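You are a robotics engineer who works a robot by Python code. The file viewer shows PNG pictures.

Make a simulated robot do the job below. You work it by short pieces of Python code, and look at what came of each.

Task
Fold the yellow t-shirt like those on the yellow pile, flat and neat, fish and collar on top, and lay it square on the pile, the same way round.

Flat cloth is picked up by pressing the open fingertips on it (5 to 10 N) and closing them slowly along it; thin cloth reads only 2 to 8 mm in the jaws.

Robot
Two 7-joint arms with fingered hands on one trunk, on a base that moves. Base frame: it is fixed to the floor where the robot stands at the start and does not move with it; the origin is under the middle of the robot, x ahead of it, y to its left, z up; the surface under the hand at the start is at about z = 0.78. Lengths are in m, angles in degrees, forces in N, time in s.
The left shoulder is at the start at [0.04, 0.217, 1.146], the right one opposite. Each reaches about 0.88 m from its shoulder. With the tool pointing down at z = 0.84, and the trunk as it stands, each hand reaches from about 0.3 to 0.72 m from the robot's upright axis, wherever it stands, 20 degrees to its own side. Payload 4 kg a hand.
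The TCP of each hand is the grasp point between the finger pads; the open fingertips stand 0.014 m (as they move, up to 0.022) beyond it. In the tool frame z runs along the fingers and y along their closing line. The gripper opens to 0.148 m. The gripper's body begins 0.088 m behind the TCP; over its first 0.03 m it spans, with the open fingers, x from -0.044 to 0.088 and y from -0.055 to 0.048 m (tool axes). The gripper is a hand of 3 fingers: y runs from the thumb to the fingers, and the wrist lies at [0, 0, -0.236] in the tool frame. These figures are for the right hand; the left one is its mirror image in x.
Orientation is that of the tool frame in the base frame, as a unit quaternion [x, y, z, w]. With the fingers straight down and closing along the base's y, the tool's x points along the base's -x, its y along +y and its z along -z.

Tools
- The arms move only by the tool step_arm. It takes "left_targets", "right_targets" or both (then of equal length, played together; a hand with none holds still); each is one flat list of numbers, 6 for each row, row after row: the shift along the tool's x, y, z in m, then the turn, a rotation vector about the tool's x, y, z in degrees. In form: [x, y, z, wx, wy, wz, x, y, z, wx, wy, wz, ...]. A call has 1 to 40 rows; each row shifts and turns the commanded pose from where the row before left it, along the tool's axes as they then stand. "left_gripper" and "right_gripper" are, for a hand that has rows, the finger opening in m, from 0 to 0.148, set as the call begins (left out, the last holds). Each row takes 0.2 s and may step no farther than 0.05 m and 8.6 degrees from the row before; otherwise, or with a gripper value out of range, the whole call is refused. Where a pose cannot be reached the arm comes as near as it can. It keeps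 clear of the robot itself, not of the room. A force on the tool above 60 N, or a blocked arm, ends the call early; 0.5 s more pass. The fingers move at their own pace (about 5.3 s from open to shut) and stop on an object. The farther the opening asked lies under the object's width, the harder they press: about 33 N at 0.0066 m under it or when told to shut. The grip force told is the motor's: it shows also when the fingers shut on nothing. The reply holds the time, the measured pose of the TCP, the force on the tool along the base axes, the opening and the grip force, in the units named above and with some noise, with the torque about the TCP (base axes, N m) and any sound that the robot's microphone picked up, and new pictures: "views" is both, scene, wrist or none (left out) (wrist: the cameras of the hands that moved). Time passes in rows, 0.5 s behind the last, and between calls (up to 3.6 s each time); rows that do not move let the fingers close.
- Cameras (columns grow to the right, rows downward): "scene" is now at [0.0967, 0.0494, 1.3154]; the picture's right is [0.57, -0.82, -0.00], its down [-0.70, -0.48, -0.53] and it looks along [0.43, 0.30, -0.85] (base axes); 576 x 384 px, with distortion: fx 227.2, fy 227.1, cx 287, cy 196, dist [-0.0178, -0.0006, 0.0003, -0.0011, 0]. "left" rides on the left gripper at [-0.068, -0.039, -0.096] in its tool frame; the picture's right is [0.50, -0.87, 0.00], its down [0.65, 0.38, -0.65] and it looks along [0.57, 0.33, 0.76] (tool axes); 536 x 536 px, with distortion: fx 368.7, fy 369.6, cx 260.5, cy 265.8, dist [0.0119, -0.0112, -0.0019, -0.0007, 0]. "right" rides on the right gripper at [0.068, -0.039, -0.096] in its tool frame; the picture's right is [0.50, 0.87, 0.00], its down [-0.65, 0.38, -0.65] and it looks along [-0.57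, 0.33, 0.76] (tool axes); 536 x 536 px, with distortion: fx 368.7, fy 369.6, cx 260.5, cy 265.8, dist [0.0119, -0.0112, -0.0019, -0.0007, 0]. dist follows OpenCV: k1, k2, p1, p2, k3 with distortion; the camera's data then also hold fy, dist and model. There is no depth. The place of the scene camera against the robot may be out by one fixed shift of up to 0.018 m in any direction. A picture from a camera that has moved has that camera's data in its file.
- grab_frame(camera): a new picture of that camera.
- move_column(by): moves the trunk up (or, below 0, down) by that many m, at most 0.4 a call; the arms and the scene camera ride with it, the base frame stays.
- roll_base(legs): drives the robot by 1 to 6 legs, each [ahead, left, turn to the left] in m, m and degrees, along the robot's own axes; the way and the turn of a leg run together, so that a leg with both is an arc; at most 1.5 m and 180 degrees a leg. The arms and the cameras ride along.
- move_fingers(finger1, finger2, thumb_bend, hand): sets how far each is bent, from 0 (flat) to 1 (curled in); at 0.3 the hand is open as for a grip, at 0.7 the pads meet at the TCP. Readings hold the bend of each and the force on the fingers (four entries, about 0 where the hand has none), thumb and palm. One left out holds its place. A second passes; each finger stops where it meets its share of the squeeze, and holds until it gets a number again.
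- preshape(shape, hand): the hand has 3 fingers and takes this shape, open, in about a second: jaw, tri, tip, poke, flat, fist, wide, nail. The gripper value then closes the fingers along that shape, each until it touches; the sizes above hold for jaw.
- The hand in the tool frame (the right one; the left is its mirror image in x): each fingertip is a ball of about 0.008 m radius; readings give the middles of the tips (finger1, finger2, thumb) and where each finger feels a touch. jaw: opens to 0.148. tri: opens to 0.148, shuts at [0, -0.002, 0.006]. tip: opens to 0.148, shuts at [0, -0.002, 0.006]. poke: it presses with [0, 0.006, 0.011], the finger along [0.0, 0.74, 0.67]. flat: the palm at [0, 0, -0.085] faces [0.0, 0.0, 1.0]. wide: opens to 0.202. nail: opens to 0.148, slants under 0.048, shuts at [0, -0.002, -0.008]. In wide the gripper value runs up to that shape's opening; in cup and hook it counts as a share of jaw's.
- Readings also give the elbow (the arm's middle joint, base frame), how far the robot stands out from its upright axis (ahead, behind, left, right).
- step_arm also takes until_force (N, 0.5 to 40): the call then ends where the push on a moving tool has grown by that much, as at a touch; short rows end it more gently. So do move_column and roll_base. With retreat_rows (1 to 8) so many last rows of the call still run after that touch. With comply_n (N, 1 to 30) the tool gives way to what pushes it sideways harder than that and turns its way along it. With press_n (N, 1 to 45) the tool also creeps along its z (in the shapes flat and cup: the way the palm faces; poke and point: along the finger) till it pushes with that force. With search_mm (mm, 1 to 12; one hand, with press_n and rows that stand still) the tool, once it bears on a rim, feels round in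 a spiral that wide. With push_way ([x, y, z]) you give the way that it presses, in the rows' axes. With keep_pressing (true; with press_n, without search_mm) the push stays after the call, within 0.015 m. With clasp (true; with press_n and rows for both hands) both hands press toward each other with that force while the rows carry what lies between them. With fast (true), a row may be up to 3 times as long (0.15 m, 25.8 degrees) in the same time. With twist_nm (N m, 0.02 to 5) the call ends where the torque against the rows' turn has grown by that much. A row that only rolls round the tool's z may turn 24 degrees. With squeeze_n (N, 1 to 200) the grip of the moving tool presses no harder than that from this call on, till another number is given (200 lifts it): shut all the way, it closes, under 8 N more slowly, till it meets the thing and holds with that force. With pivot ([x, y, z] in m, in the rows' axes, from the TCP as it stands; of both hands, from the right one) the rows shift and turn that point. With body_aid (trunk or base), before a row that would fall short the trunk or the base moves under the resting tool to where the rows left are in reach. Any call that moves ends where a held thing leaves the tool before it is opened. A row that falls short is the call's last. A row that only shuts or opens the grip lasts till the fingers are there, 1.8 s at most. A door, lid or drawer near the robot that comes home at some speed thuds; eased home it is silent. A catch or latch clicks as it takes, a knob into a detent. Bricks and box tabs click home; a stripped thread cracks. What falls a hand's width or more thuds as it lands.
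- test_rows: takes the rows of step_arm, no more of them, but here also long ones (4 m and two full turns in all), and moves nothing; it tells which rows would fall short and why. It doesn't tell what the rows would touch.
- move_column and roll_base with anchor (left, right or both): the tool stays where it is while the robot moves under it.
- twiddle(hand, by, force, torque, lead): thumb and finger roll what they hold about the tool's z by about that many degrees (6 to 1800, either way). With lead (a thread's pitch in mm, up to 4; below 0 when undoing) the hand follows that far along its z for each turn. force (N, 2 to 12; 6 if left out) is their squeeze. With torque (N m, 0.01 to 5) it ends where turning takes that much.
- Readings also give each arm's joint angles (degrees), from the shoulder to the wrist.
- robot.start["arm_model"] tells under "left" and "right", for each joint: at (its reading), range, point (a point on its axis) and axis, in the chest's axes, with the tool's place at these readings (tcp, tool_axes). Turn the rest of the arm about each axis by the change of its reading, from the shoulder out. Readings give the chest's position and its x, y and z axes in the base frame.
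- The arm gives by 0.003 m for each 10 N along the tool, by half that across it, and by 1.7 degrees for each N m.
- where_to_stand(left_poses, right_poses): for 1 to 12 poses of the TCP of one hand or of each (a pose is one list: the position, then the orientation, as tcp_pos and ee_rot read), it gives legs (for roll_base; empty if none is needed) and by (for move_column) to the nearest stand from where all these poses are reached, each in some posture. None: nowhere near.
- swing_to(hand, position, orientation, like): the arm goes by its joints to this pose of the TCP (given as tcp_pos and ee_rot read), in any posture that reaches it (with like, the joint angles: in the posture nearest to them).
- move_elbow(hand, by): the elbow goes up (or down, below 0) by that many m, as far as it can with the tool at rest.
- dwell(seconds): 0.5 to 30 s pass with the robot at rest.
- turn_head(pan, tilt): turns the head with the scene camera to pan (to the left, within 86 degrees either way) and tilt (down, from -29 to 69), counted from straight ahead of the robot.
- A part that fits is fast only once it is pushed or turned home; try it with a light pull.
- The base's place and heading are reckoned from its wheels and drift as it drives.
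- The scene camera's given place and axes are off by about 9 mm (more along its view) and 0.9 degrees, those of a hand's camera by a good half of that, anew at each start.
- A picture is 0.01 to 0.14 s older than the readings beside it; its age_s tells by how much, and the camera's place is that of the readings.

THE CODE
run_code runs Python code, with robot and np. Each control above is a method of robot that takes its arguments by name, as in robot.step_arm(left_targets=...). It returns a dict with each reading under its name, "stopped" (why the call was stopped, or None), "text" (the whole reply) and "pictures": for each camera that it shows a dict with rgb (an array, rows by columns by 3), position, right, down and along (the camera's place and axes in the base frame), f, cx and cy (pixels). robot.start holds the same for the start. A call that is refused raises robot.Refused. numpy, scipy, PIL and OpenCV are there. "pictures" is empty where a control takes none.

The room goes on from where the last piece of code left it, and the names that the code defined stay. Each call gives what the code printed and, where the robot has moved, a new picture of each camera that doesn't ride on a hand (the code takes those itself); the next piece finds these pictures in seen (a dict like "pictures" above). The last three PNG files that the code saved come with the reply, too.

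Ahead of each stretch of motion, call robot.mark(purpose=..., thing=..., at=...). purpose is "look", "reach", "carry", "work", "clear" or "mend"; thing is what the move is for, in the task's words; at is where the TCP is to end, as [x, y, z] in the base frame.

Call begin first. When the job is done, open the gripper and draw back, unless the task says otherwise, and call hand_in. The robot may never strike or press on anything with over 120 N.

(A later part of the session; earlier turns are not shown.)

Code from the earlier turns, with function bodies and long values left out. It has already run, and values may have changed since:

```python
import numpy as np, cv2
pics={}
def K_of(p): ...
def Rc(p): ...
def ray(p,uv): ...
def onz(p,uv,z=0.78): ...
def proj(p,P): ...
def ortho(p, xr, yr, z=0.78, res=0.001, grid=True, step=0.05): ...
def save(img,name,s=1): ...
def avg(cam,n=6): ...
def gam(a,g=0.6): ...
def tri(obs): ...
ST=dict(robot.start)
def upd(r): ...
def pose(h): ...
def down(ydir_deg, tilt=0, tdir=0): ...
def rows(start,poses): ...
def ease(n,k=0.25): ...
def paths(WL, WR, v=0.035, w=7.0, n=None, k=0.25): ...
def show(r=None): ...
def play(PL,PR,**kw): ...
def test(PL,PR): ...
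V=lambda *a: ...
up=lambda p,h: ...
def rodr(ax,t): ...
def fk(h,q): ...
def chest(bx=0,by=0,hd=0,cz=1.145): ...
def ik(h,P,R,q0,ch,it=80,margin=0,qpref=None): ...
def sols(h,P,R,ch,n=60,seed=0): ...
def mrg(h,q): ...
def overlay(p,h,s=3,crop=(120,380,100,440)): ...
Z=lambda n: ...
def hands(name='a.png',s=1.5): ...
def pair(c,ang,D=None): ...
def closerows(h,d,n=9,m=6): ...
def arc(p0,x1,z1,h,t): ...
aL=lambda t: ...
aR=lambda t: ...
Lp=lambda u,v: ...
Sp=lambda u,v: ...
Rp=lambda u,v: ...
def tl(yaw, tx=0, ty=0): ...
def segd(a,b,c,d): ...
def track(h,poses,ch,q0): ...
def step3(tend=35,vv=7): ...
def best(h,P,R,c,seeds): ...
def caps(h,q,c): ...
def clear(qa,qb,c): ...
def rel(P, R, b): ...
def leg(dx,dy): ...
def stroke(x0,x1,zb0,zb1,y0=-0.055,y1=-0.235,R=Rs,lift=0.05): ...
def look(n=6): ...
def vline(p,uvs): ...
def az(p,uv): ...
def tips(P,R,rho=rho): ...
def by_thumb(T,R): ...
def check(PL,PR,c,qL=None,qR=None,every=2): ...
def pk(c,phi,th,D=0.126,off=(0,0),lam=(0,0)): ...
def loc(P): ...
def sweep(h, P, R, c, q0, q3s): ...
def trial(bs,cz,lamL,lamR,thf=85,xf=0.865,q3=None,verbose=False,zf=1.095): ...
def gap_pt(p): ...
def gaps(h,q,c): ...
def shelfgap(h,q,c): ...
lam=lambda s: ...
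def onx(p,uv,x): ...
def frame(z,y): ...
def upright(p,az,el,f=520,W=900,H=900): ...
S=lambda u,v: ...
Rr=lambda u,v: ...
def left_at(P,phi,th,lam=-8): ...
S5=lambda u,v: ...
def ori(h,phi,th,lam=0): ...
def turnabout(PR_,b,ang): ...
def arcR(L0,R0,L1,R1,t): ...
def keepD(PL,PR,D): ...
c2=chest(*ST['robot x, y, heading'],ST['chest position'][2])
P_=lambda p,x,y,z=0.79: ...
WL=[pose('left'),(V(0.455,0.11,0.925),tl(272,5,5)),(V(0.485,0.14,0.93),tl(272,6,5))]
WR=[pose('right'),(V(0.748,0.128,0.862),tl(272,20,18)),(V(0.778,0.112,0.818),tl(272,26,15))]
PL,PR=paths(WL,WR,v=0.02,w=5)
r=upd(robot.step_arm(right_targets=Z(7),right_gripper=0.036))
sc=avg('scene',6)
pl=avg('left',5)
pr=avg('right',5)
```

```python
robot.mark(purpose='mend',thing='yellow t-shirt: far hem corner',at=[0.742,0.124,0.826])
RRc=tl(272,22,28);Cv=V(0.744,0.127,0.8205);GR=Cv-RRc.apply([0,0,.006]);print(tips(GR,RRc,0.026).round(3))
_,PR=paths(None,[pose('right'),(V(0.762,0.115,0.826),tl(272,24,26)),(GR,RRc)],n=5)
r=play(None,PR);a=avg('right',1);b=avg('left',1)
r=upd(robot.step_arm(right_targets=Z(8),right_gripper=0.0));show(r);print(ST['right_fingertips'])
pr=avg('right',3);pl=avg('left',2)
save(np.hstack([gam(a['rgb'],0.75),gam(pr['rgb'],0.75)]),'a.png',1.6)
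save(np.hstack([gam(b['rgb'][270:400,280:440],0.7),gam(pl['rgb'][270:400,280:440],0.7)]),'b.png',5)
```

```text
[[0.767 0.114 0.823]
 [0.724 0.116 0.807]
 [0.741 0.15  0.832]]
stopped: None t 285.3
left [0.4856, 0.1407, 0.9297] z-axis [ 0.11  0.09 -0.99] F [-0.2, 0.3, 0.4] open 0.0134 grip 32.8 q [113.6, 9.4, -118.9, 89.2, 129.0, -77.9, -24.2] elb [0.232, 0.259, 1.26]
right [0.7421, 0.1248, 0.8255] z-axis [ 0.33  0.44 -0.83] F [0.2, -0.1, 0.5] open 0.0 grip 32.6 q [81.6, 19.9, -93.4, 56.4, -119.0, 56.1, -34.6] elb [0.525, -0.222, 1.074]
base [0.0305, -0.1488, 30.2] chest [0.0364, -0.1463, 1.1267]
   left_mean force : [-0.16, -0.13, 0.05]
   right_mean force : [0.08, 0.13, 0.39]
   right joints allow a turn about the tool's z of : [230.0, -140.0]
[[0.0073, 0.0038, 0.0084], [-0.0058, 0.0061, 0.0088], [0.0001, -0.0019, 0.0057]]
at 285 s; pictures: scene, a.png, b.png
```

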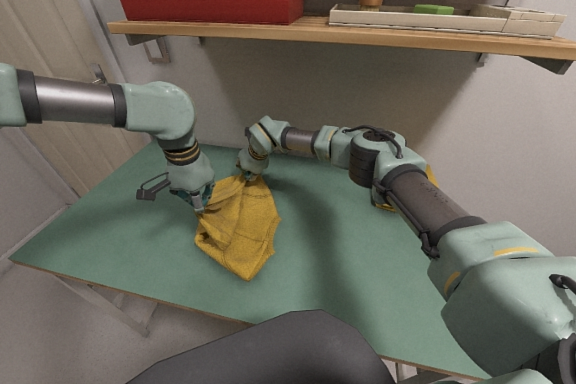

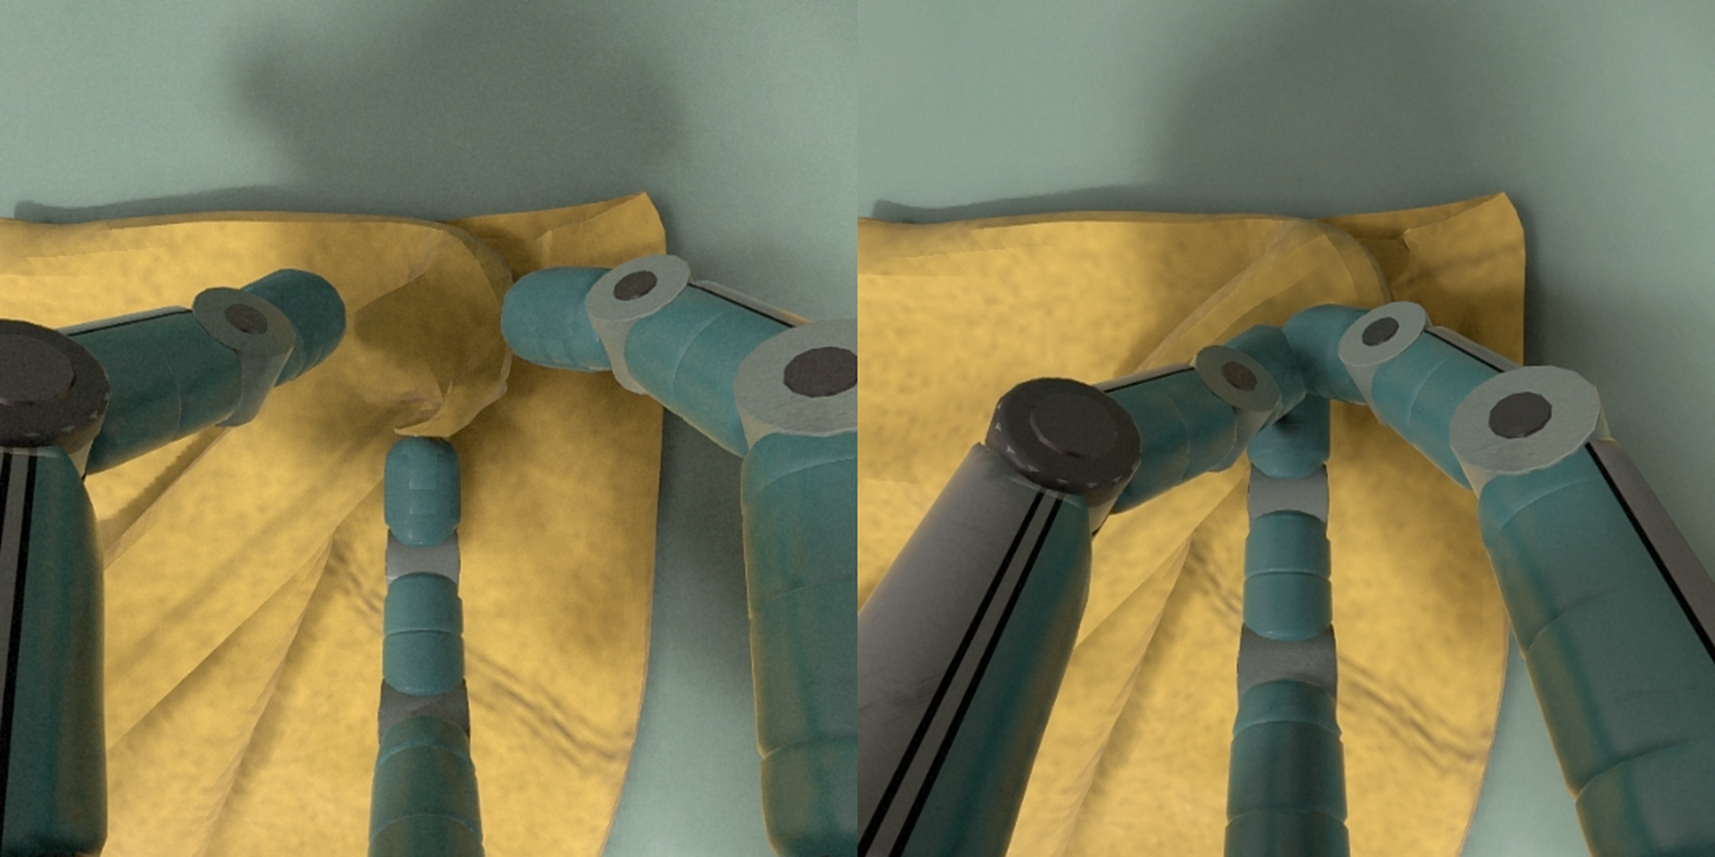

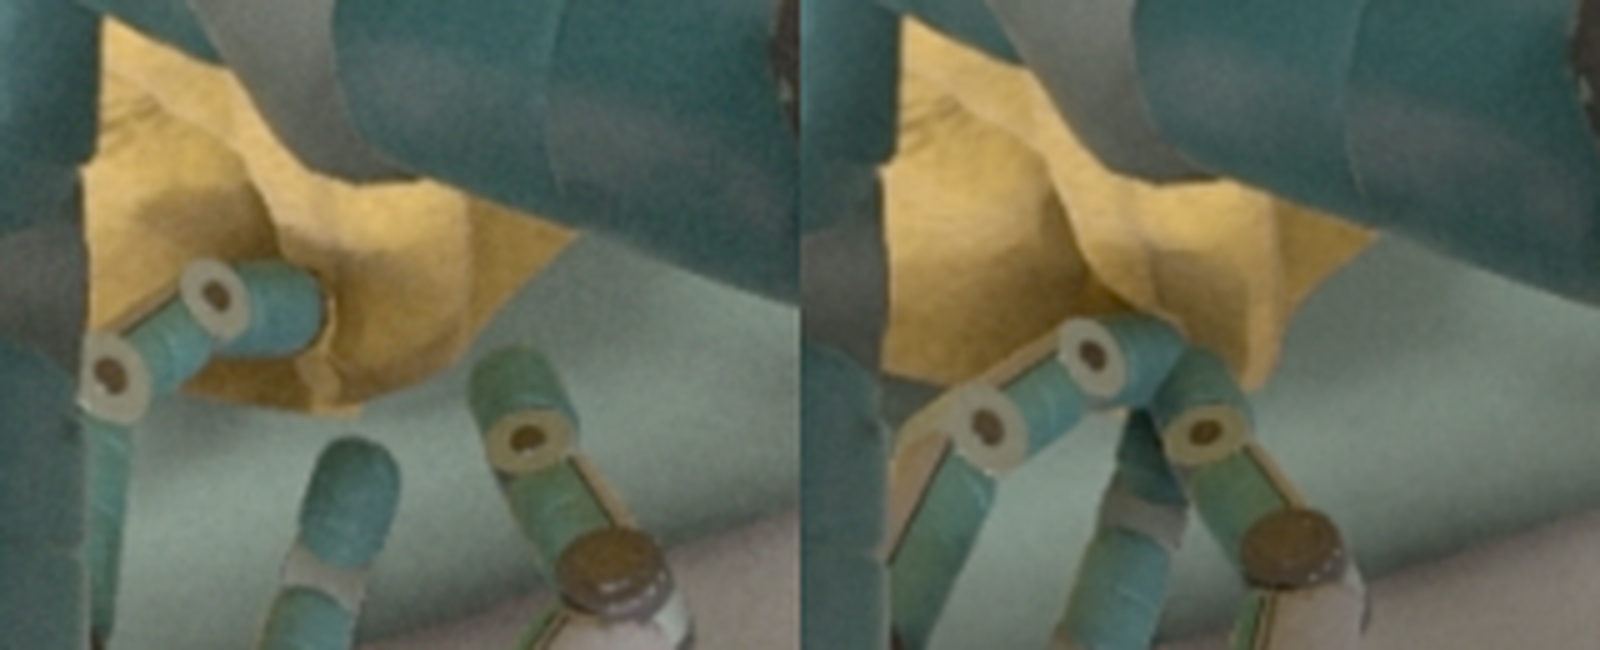

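```python
robot.mark(purpose='mend',thing='yellow t-shirt: open the half fold again',at=[0.67,0.42,0.807])
RB=tl(270,12,6)
WL=[pose('left'),(V(0.46,0.16,0.94),tl(272,6,4)),(V(0.425,0.185,0.94),tl(272,5,0))]
WR=[pose('right'),(V(0.705,0.075,0.842),tl(271,17,18)),(V(0.662,0.062,0.809),RB)]
PL,PR=paths(WL,WR,v=0.02,w=5);q2=check(PL,PR,c2,every=3);test(PL,PR)
r=play(PL,PR);show(r)
sc=avg('scene',3);save(sc['rgb'][80:320,100:400],'b.png',4)
pl,pr=hands()
```

```text
0 [0.611 0.129 0.881] e 0.000 0.000 shelf 0.152 0.118 arm 0.092 [ 113   10 -119   89  129  -78  -25] [  82   20  -94   57 -119   58  -35]
3 [0.585 0.118 0.891] e 0.000 0.000 shelf 0.171 0.091 arm 0.110 [ 115   14 -119   94  129  -78  -25] [  87   24  -99   68 -120   68  -31]
6 [0.55  0.122 0.878] e 0.000 0.000 shelf 0.200 0.096 arm 0.115 [ 115   21 -119   99  129  -77  -28] [  88   21 -104   69 -120   78  -30]
7 [0.544 0.124 0.874] e 0.000 0.000 shelf 0.206 0.101 arm 0.115 [ 115   23 -119  100  129  -77  -28] [  88   19 -105   68 -120   79  -30]
every row is in reach
stopped: None t 287.6
left [0.4245, 0.1847, 0.9398] z-axis [ 0.09  0.01 -1.  ] F [0.5, 0.0, 0.0] open 0.0134 grip 32.7 q [116.2, 22.4, -119.4, 100.7, 129.3, -76.3, -27.5] elb [0.173, 0.318, 1.269]
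right [0.6613, 0.0616, 0.8089] z-axis [ 0.21  0.1  -0.97] F [0.7, 0.5, 0.4] open 0.0 grip 32.8 q [88.5, 20.5, -104.9, 69.9, -120.2, 79.3, -29.5] elb [0.529, -0.224, 1.112]
base [0.0305, -0.1488, 30.2] chest [0.036, -0.1461, 1.1279]
   left joints allow a turn about the tool's z of : [190.0, -220.0]
   right joints allow a turn about the tool's z of : [220.0, -140.0]
at 288 s; pictures: scene, b.png, a.png
```

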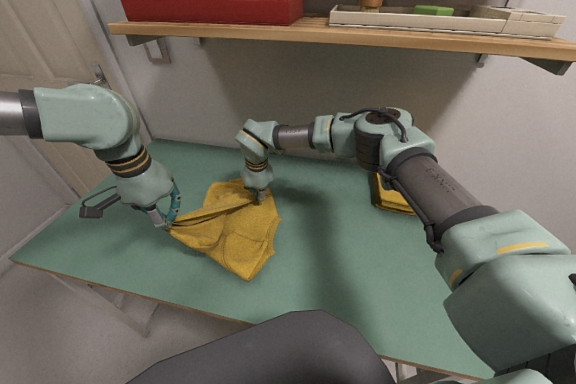

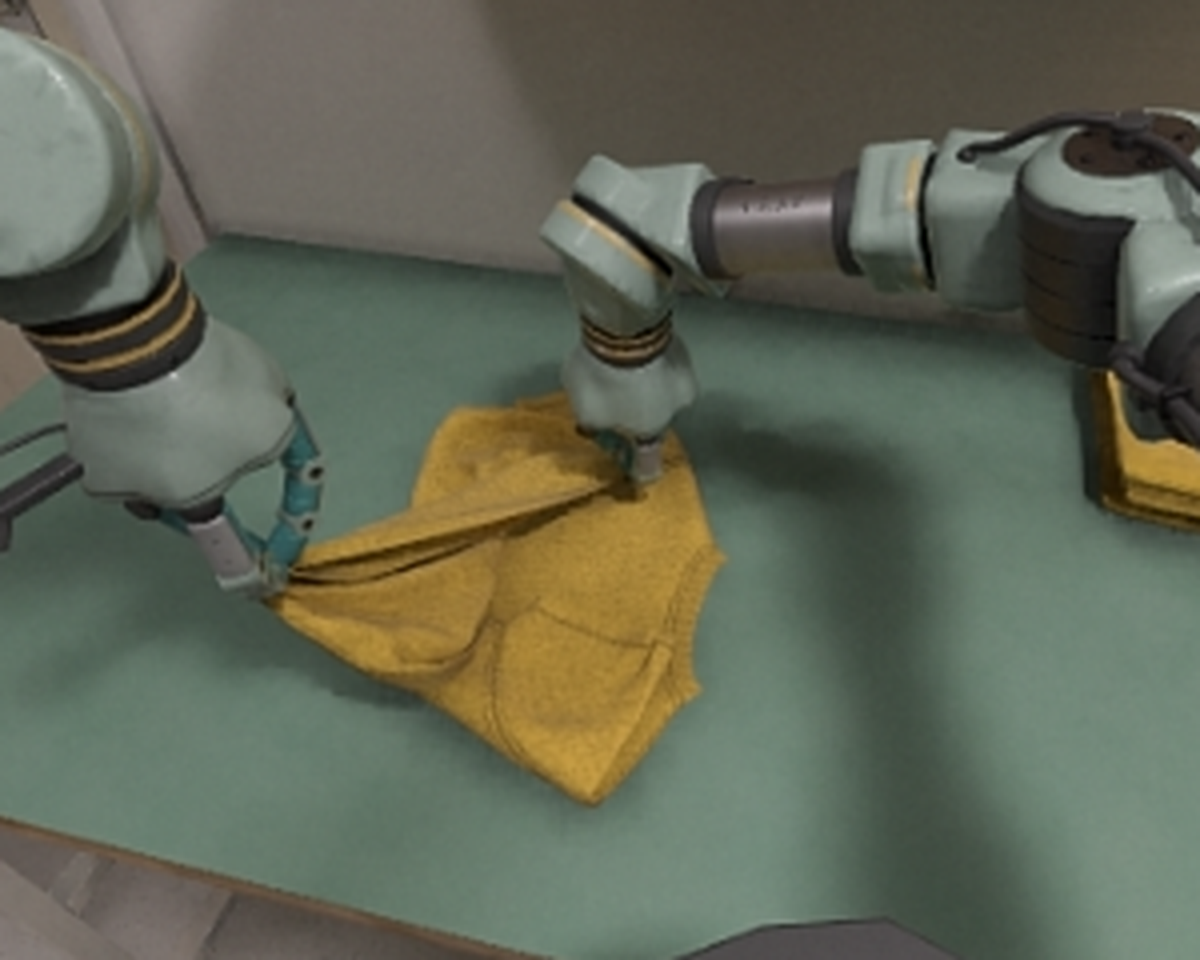

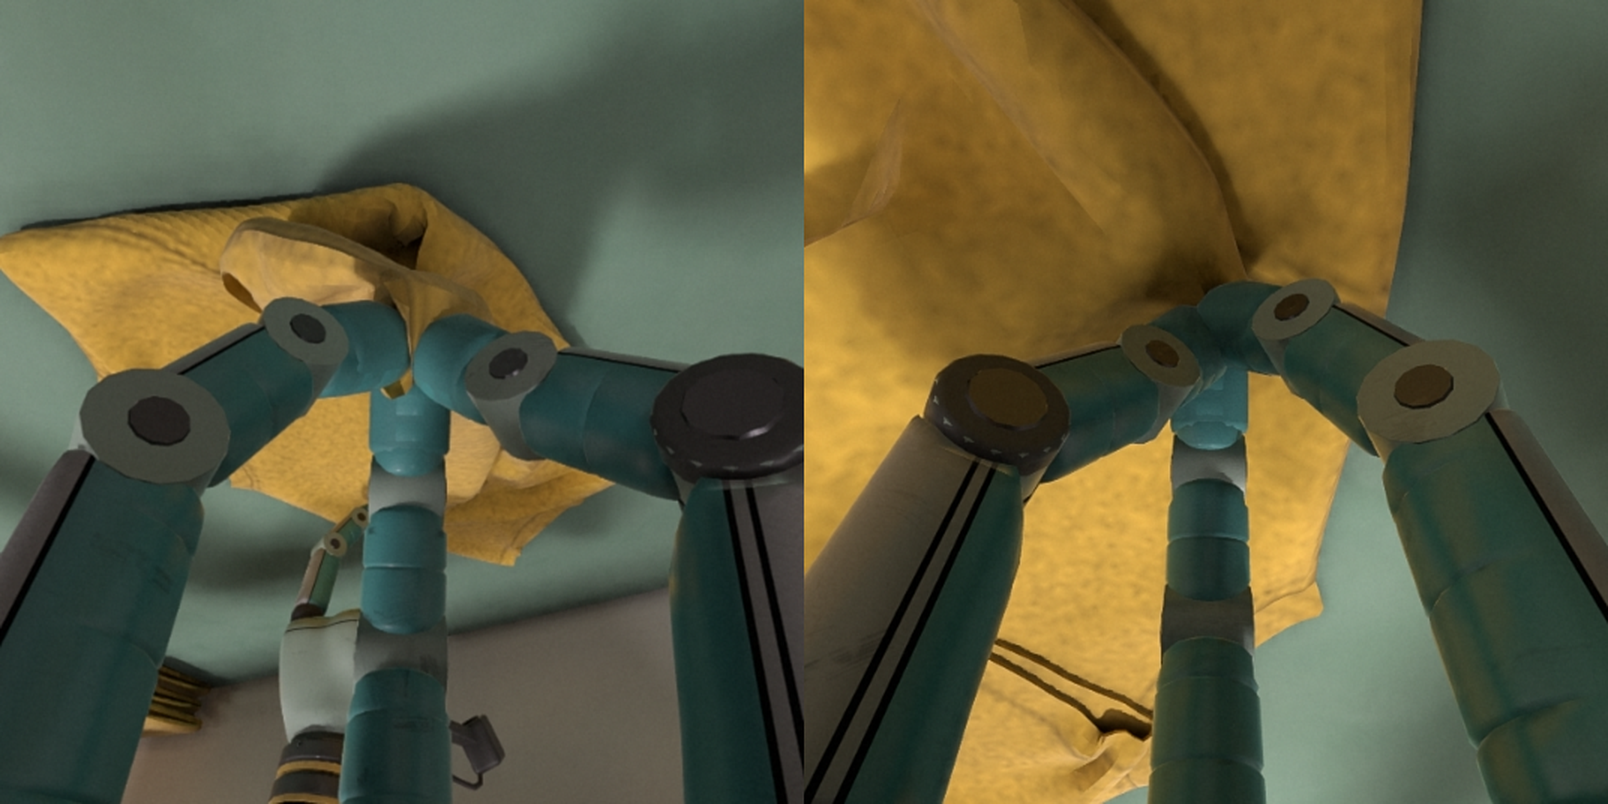

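```python
WL=[pose('left'),(V(0.412,0.205,0.945),tl(272,4,0)),(V(0.40,0.225,0.945),tl(272,3,0))]
WR=[pose('right'),(V(0.675,0.125,0.868),tl(270,14,12)),(V(0.688,0.215,0.897),tl(270,16,24))]
PL,PR=paths(WL,WR,v=0.022,w=5);q2=check(PL,PR,c2,every=3);test(PL,PR)
r=play(PL,PR);show(r)
sc=avg('scene',3);save(sc['rgb'][80:320,100:400],'b.png',4)
pl,pr=hands()
```

```text
0 [0.543 0.127 0.878] e 0.000 0.000 shelf 0.207 0.097 arm 0.116 [ 115   23 -120  100  130  -76  -28] [  88   19 -105   68 -120   79  -31]
3 [0.543 0.151 0.899] e 0.000 0.000 shelf 0.212 0.081 arm 0.121 [ 116   25 -120  100  131  -78  -30] [  90   16 -102   62 -118   79  -33]
6 [0.544 0.184 0.913] e 0.000 0.000 shelf 0.218 0.064 arm 0.122 [ 116   26 -120  100  131  -79  -31] [  90   10  -98   53 -116   76  -36]
9 [0.544 0.215 0.92 ] e 0.000 0.000 shelf 0.223 0.058 arm 0.122 [ 116   28 -121  100  132  -80  -32] [  89    4  -94   40 -113   71  -41]
10 [0.544 0.22  0.921] e 0.000 0.000 shelf 0.223 0.058 arm 0.122 [ 116   28 -121  100  132  -80  -33] [  88    2  -93   37 -112   70  -43]
every row is in reach
stopped: None t 291.4
left [0.4005, 0.2247, 0.9451] z-axis [ 0.06 -0.   -1.  ] F [0.4, -0.4, -0.3] open 0.0134 grip 33.0 q [116.8, 28.2, -119.9, 101.2, 131.8, -80.1, -31.7] elb [0.144, 0.341, 1.266]
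right [0.6886, 0.2154, 0.8968] z-axis [ 0.26  0.39 -0.88] F [0.0, -0.2, -0.3] open 0.0 grip 32.8 q [89.2, 3.8, -93.6, 40.9, -112.9, 69.5, -39.8] elb [0.488, -0.126, 1.122]
base [0.0305, -0.1488, 30.2] chest [0.0358, -0.1453, 1.1279]
   left joints allow a turn about the tool's z of : [190.0, -220.0]
   right joints allow a turn about the tool's z of : [220.0, -130.0]
at 292 s; pictures: scene, b.png, a.png
```

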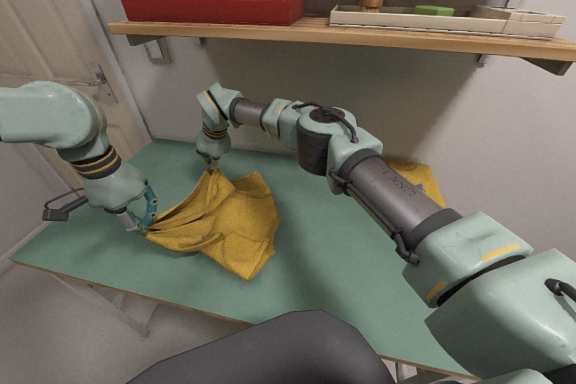

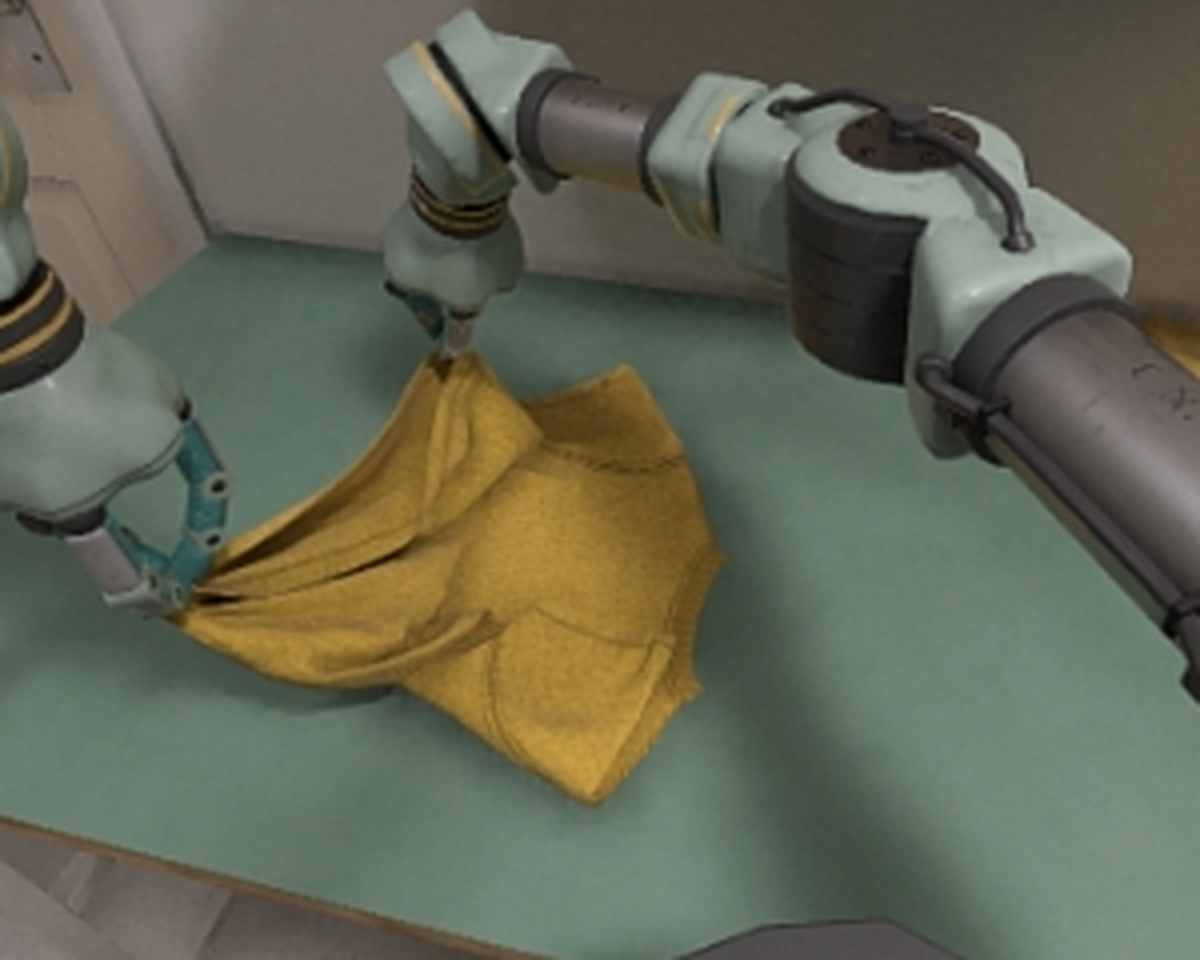

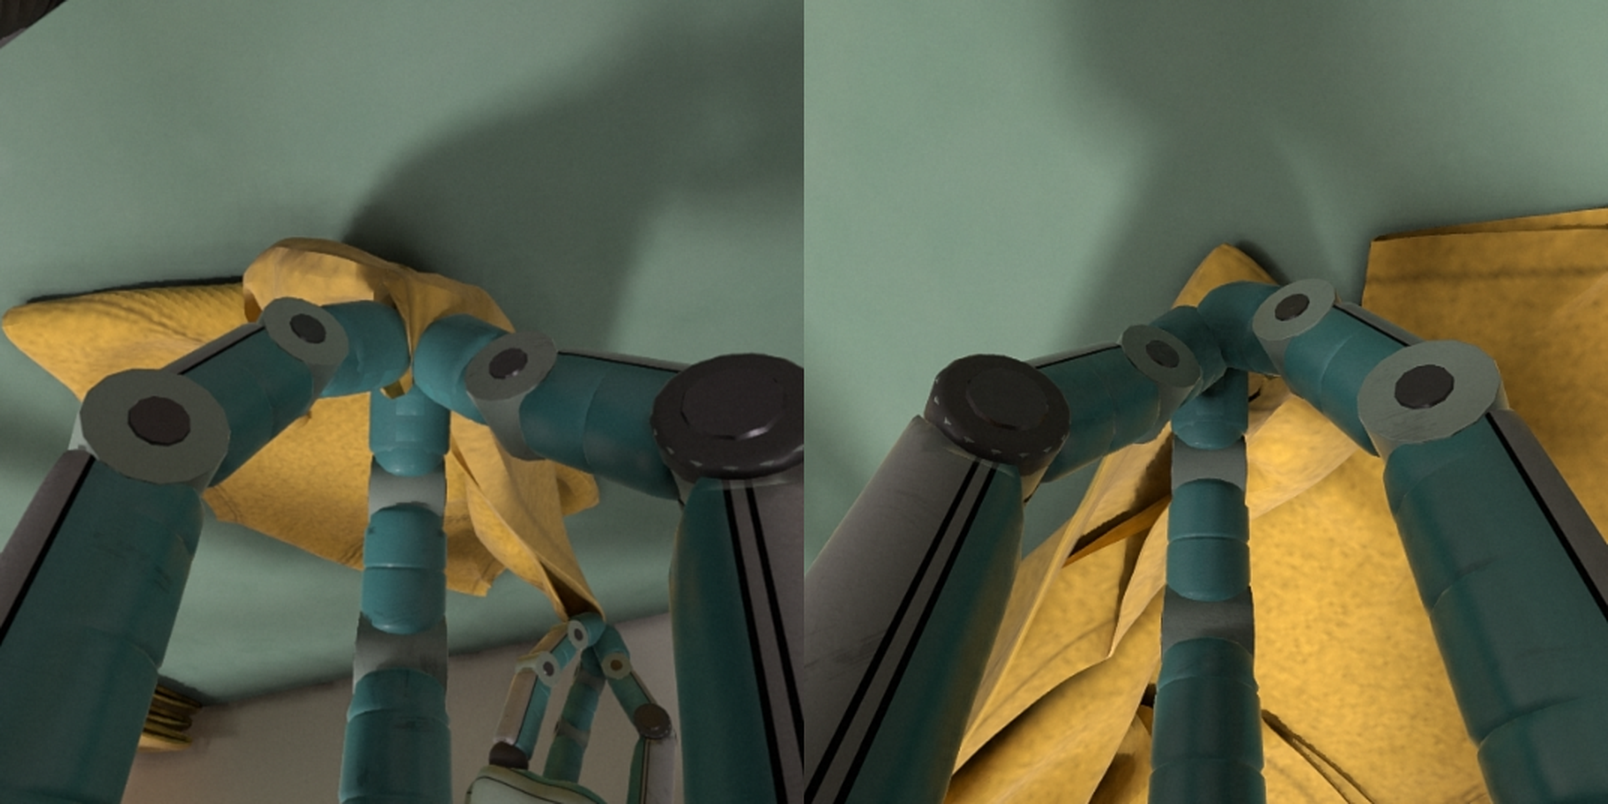

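```python
r=upd(robot.roll_base(legs=[leg(0.009,0.16)]));show(r)
sc=avg('scene',2);save(sc['rgb'][80:320,100:450],'b.png',3.5)
for bs in((0.055,0.29,30),(0.055,0.29,15),(0.055,0.29,0)):
    c=chest(*bs,ST['chest position'][2]);check([pose('left')],[pose('right')],c)
```

```text
stopped: None t 298.5
left [0.4095, 0.3846, 0.9449] z-axis [ 0.06 -0.01 -1.  ] F [0.3, 0.4, -0.3] open 0.0134 grip 33.0 q [116.7, 28.3, -119.8, 101.0, 131.9, -80.0, -32.0] elb [0.152, 0.502, 1.265]
right [0.6972, 0.3754, 0.8965] z-axis [ 0.26  0.39 -0.88] F [-0.3, 0.5, 0.4] open 0.0 grip 32.9 q [89.2, 3.7, -93.6, 40.5, -112.7, 69.7, -40.3] elb [0.496, 0.035, 1.122]
base [0.0417, 0.0123, 30.5] chest [0.0444, 0.0149, 1.1279]
0 [0.553 0.38  0.921] e 0.000 0.000 shelf 0.224 0.059 arm 0.122 [ 122   -5 -113  109  132  -67    1] [  92   51  -98  100 -120   68  -26]
0 [0.553 0.38  0.921] e 0.000 0.000 shelf 0.224 0.059 arm 0.122 [ 125    8 -119  120  127  -63   11] [  90   29  -95   84 -115   68  -36]
0 [0.553 0.38  0.921] e 0.000 0.000 shelf 0.224 0.059 arm 0.122 [ 130   21 -127  132  122  -61   23] [  89    6  -93   64 -109   69  -51]
at 299 s; pictures: scene, b.png
```

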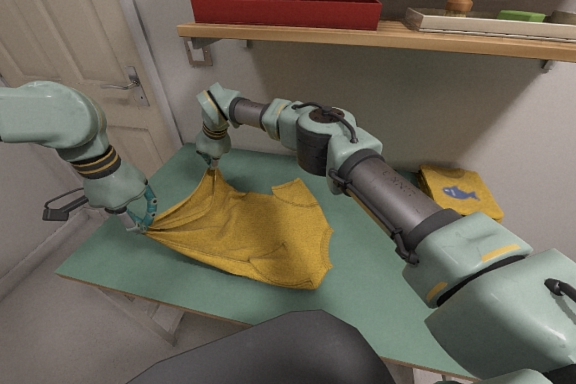

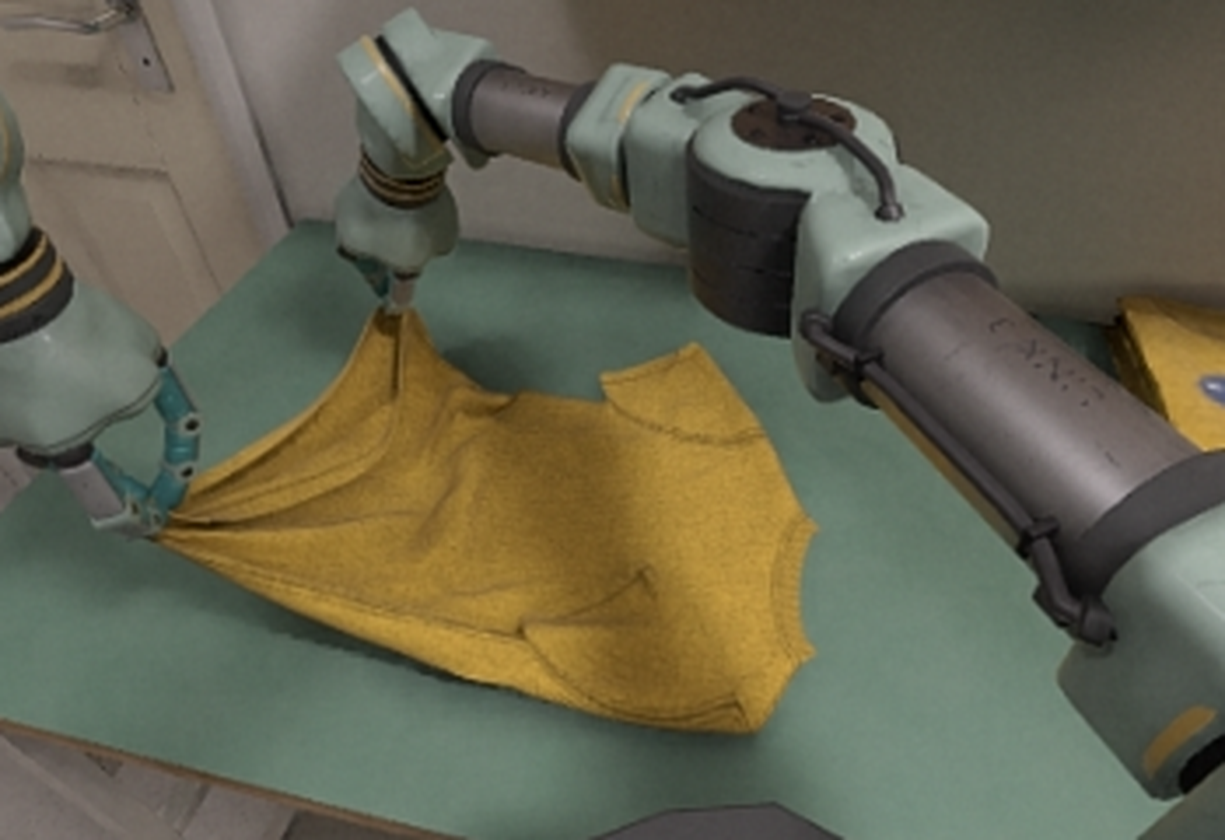

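```python
x,y,hd=ST['robot x, y, heading']
r=upd(robot.roll_base(legs=[leg(0.055-x,0.285-y),[0,0,-hd]],anchor='both'));show(r)
r=upd(robot.turn_head(pan=-6,tilt=56))
sc=avg('scene',6);save(sc['rgb'],'b.png',2.5)
save(ortho(sc,(0.30,0.86),(-0.10,0.58),z=0.786,res=0.0006,step=0.04),'a.png',1.1)
```

```text
stopped: None t 310.0
left [0.4127, 0.3832, 0.9453] z-axis [ 0.05 -0.01 -1.  ] F [0.2, -0.7, -0.3] open 0.0134 grip 32.8 q [132.4, 21.2, -128.8, 132.8, 122.2, -59.4, 21.1] elb [0.37, 0.608, 1.349]
right [0.6993, 0.3715, 0.8964] z-axis [ 0.26  0.39 -0.88] F [0.3, -0.6, -0.4] open 0.0 grip 33.3 q [89.6, 5.5, -93.4, 64.3, -109.1, 68.6, -49.7] elb [0.46, 0.059, 1.123]
base [0.0537, 0.2818, -0.4] chest [0.0616, 0.2849, 1.1273]
at 312 s; pictures: scene, b.png, a.png
```

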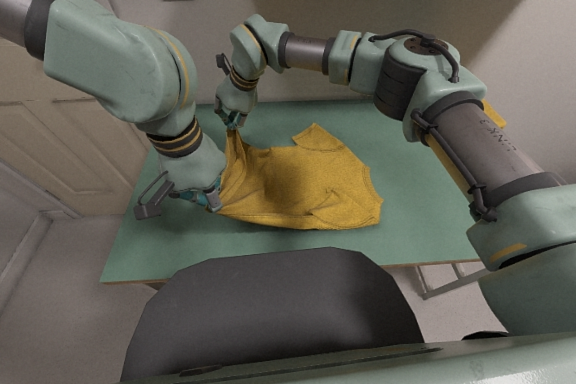

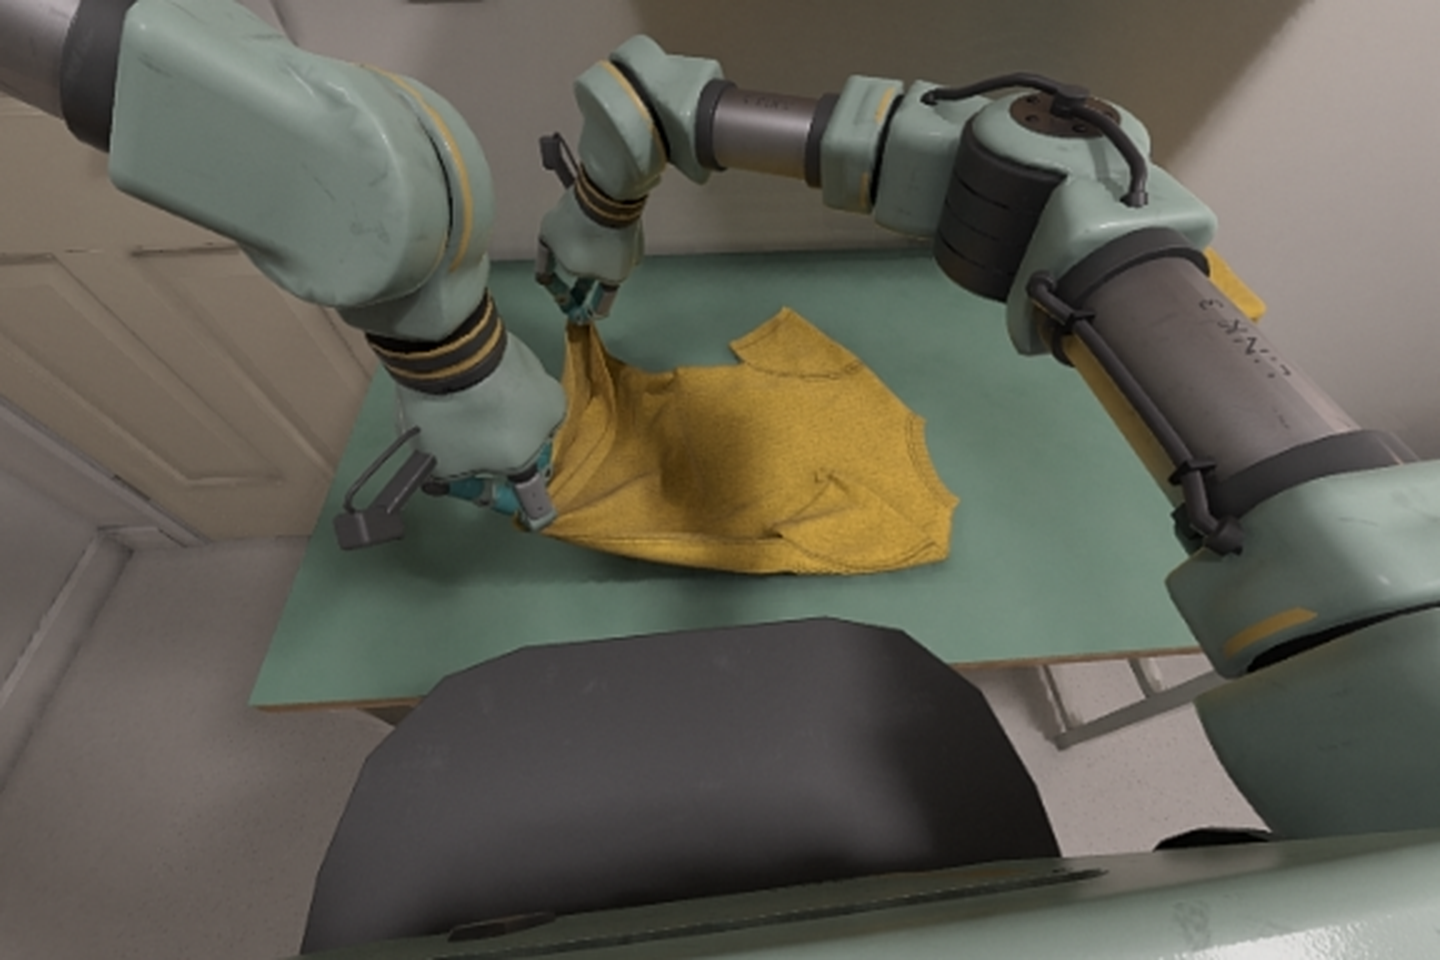

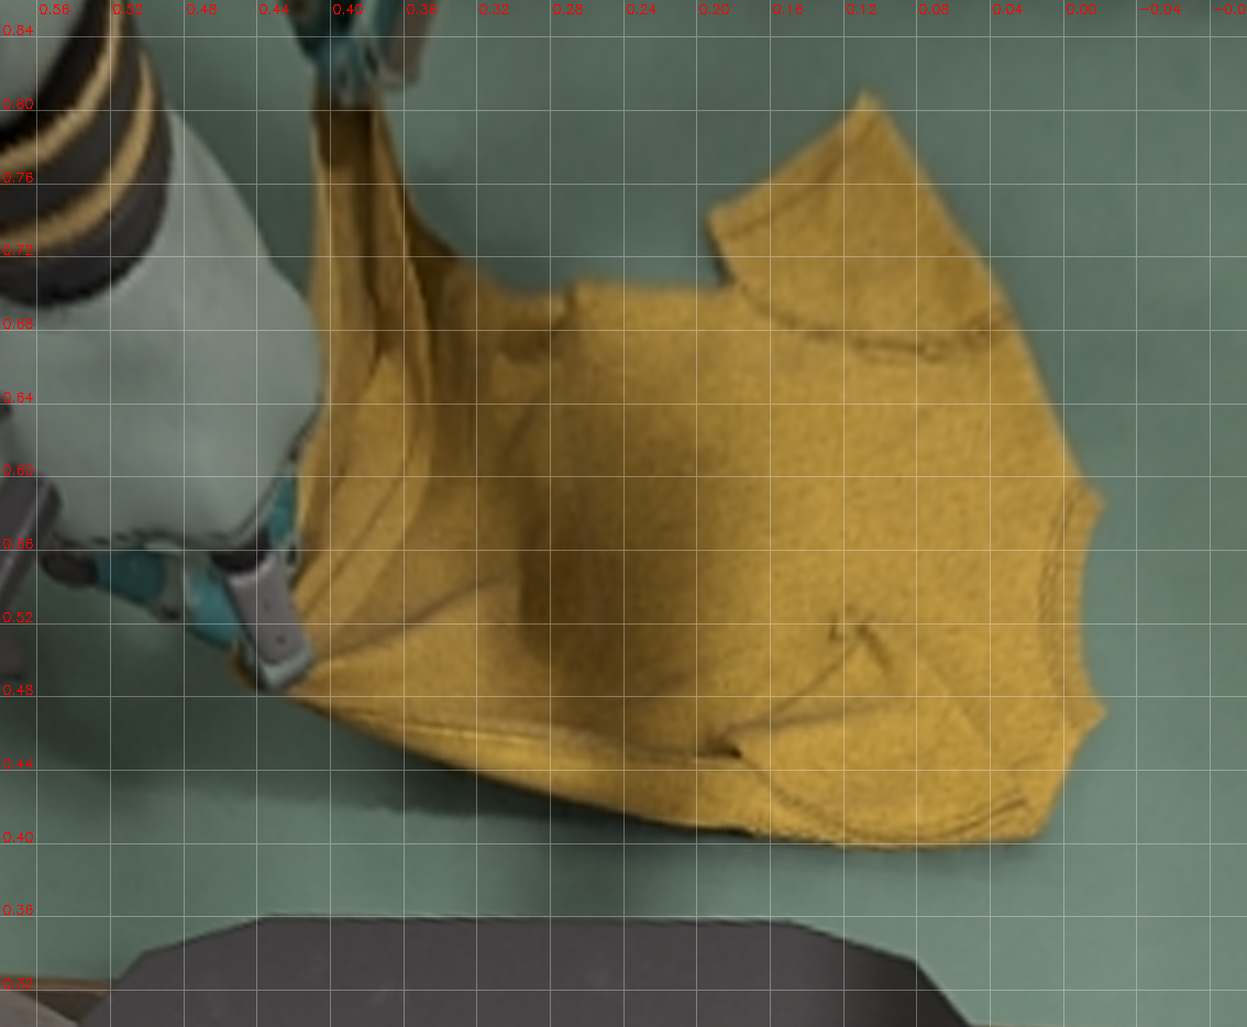

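```python
c2=chest(*ST['robot x, y, heading'],ST['chest position'][2])
WL=[pose('left'),(V(0.392,0.43,0.895),tl(272,3,-4)),(V(0.376,0.466,0.836),tl(272,3,-8))]
WR=[pose('right'),(V(0.704,0.432,0.858),tl(270,18,24)),(V(0.709,0.474,0.812),tl(270,20,24))]
PL,PR=paths(WL,WR,v=0.018,w=5);q2=check(PL,PR,c2,every=3);test(PL,PR)
r=play(PL,PR);show(r)
sc=avg('scene',4)
save(ortho(sc,(0.30,0.86),(-0.10,0.58),z=0.786,res=0.0006,step=0.04),'b.png',1.1)
pl,pr=hands()
```

```text
0 [0.555 0.383 0.917] e 0.000 0.000 shelf 0.224 0.063 arm 0.122 [ 131   23 -130  133  120  -59   20] [  88    3  -94   61 -109   68  -51]
3 [0.55  0.419 0.888] e 0.000 0.000 shelf 0.241 0.088 arm 0.132 [ 128   29 -134  139  108  -56   24] [  86   -4  -94   52 -110   66  -52]
6 [0.545 0.452 0.852] e 0.002 0.000 shelf 0.248 0.120 arm 0.140 [ 122   36 -139  142   94  -55   27] [  82  -11  -94   41 -110   62  -54]
9 [0.542 0.47  0.824] e 0.005 0.000 shelf 0.256 0.146 arm 0.144 [ 118   40 -144  142   84  -52   26] [  79  -17  -94   30 -109   60  -59]
every row is in reach
stopped: None t 318.1
left [0.3757, 0.4666, 0.8358] z-axis [ 0.05 -0.14 -0.99] F [1.1, -0.8, 0.4] open 0.0131 grip 32.6 q [106.7, 47.6, -126.8, 144.5, 91.0, -70.0, 29.8] elb [0.359, 0.752, 1.187]
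right [0.7102, 0.4748, 0.8118] z-axis [ 0.32  0.38 -0.87] F [0.0, 0.8, 0.0] open 0.0 grip 27.6 q [79.8, -15.5, -94.4, 34.8, -110.5, 59.7, -55.6] elb [0.433, 0.19, 1.065]
base [0.0537, 0.2818, -0.4] chest [0.0614, 0.2863, 1.1276]
   left joints allow a turn about the tool's z of : [200.0, -140.0]
   right joints allow a turn about the tool's z of : [240.0, -110.0]
at 318 s; pictures: scene, b.png, a.png
```

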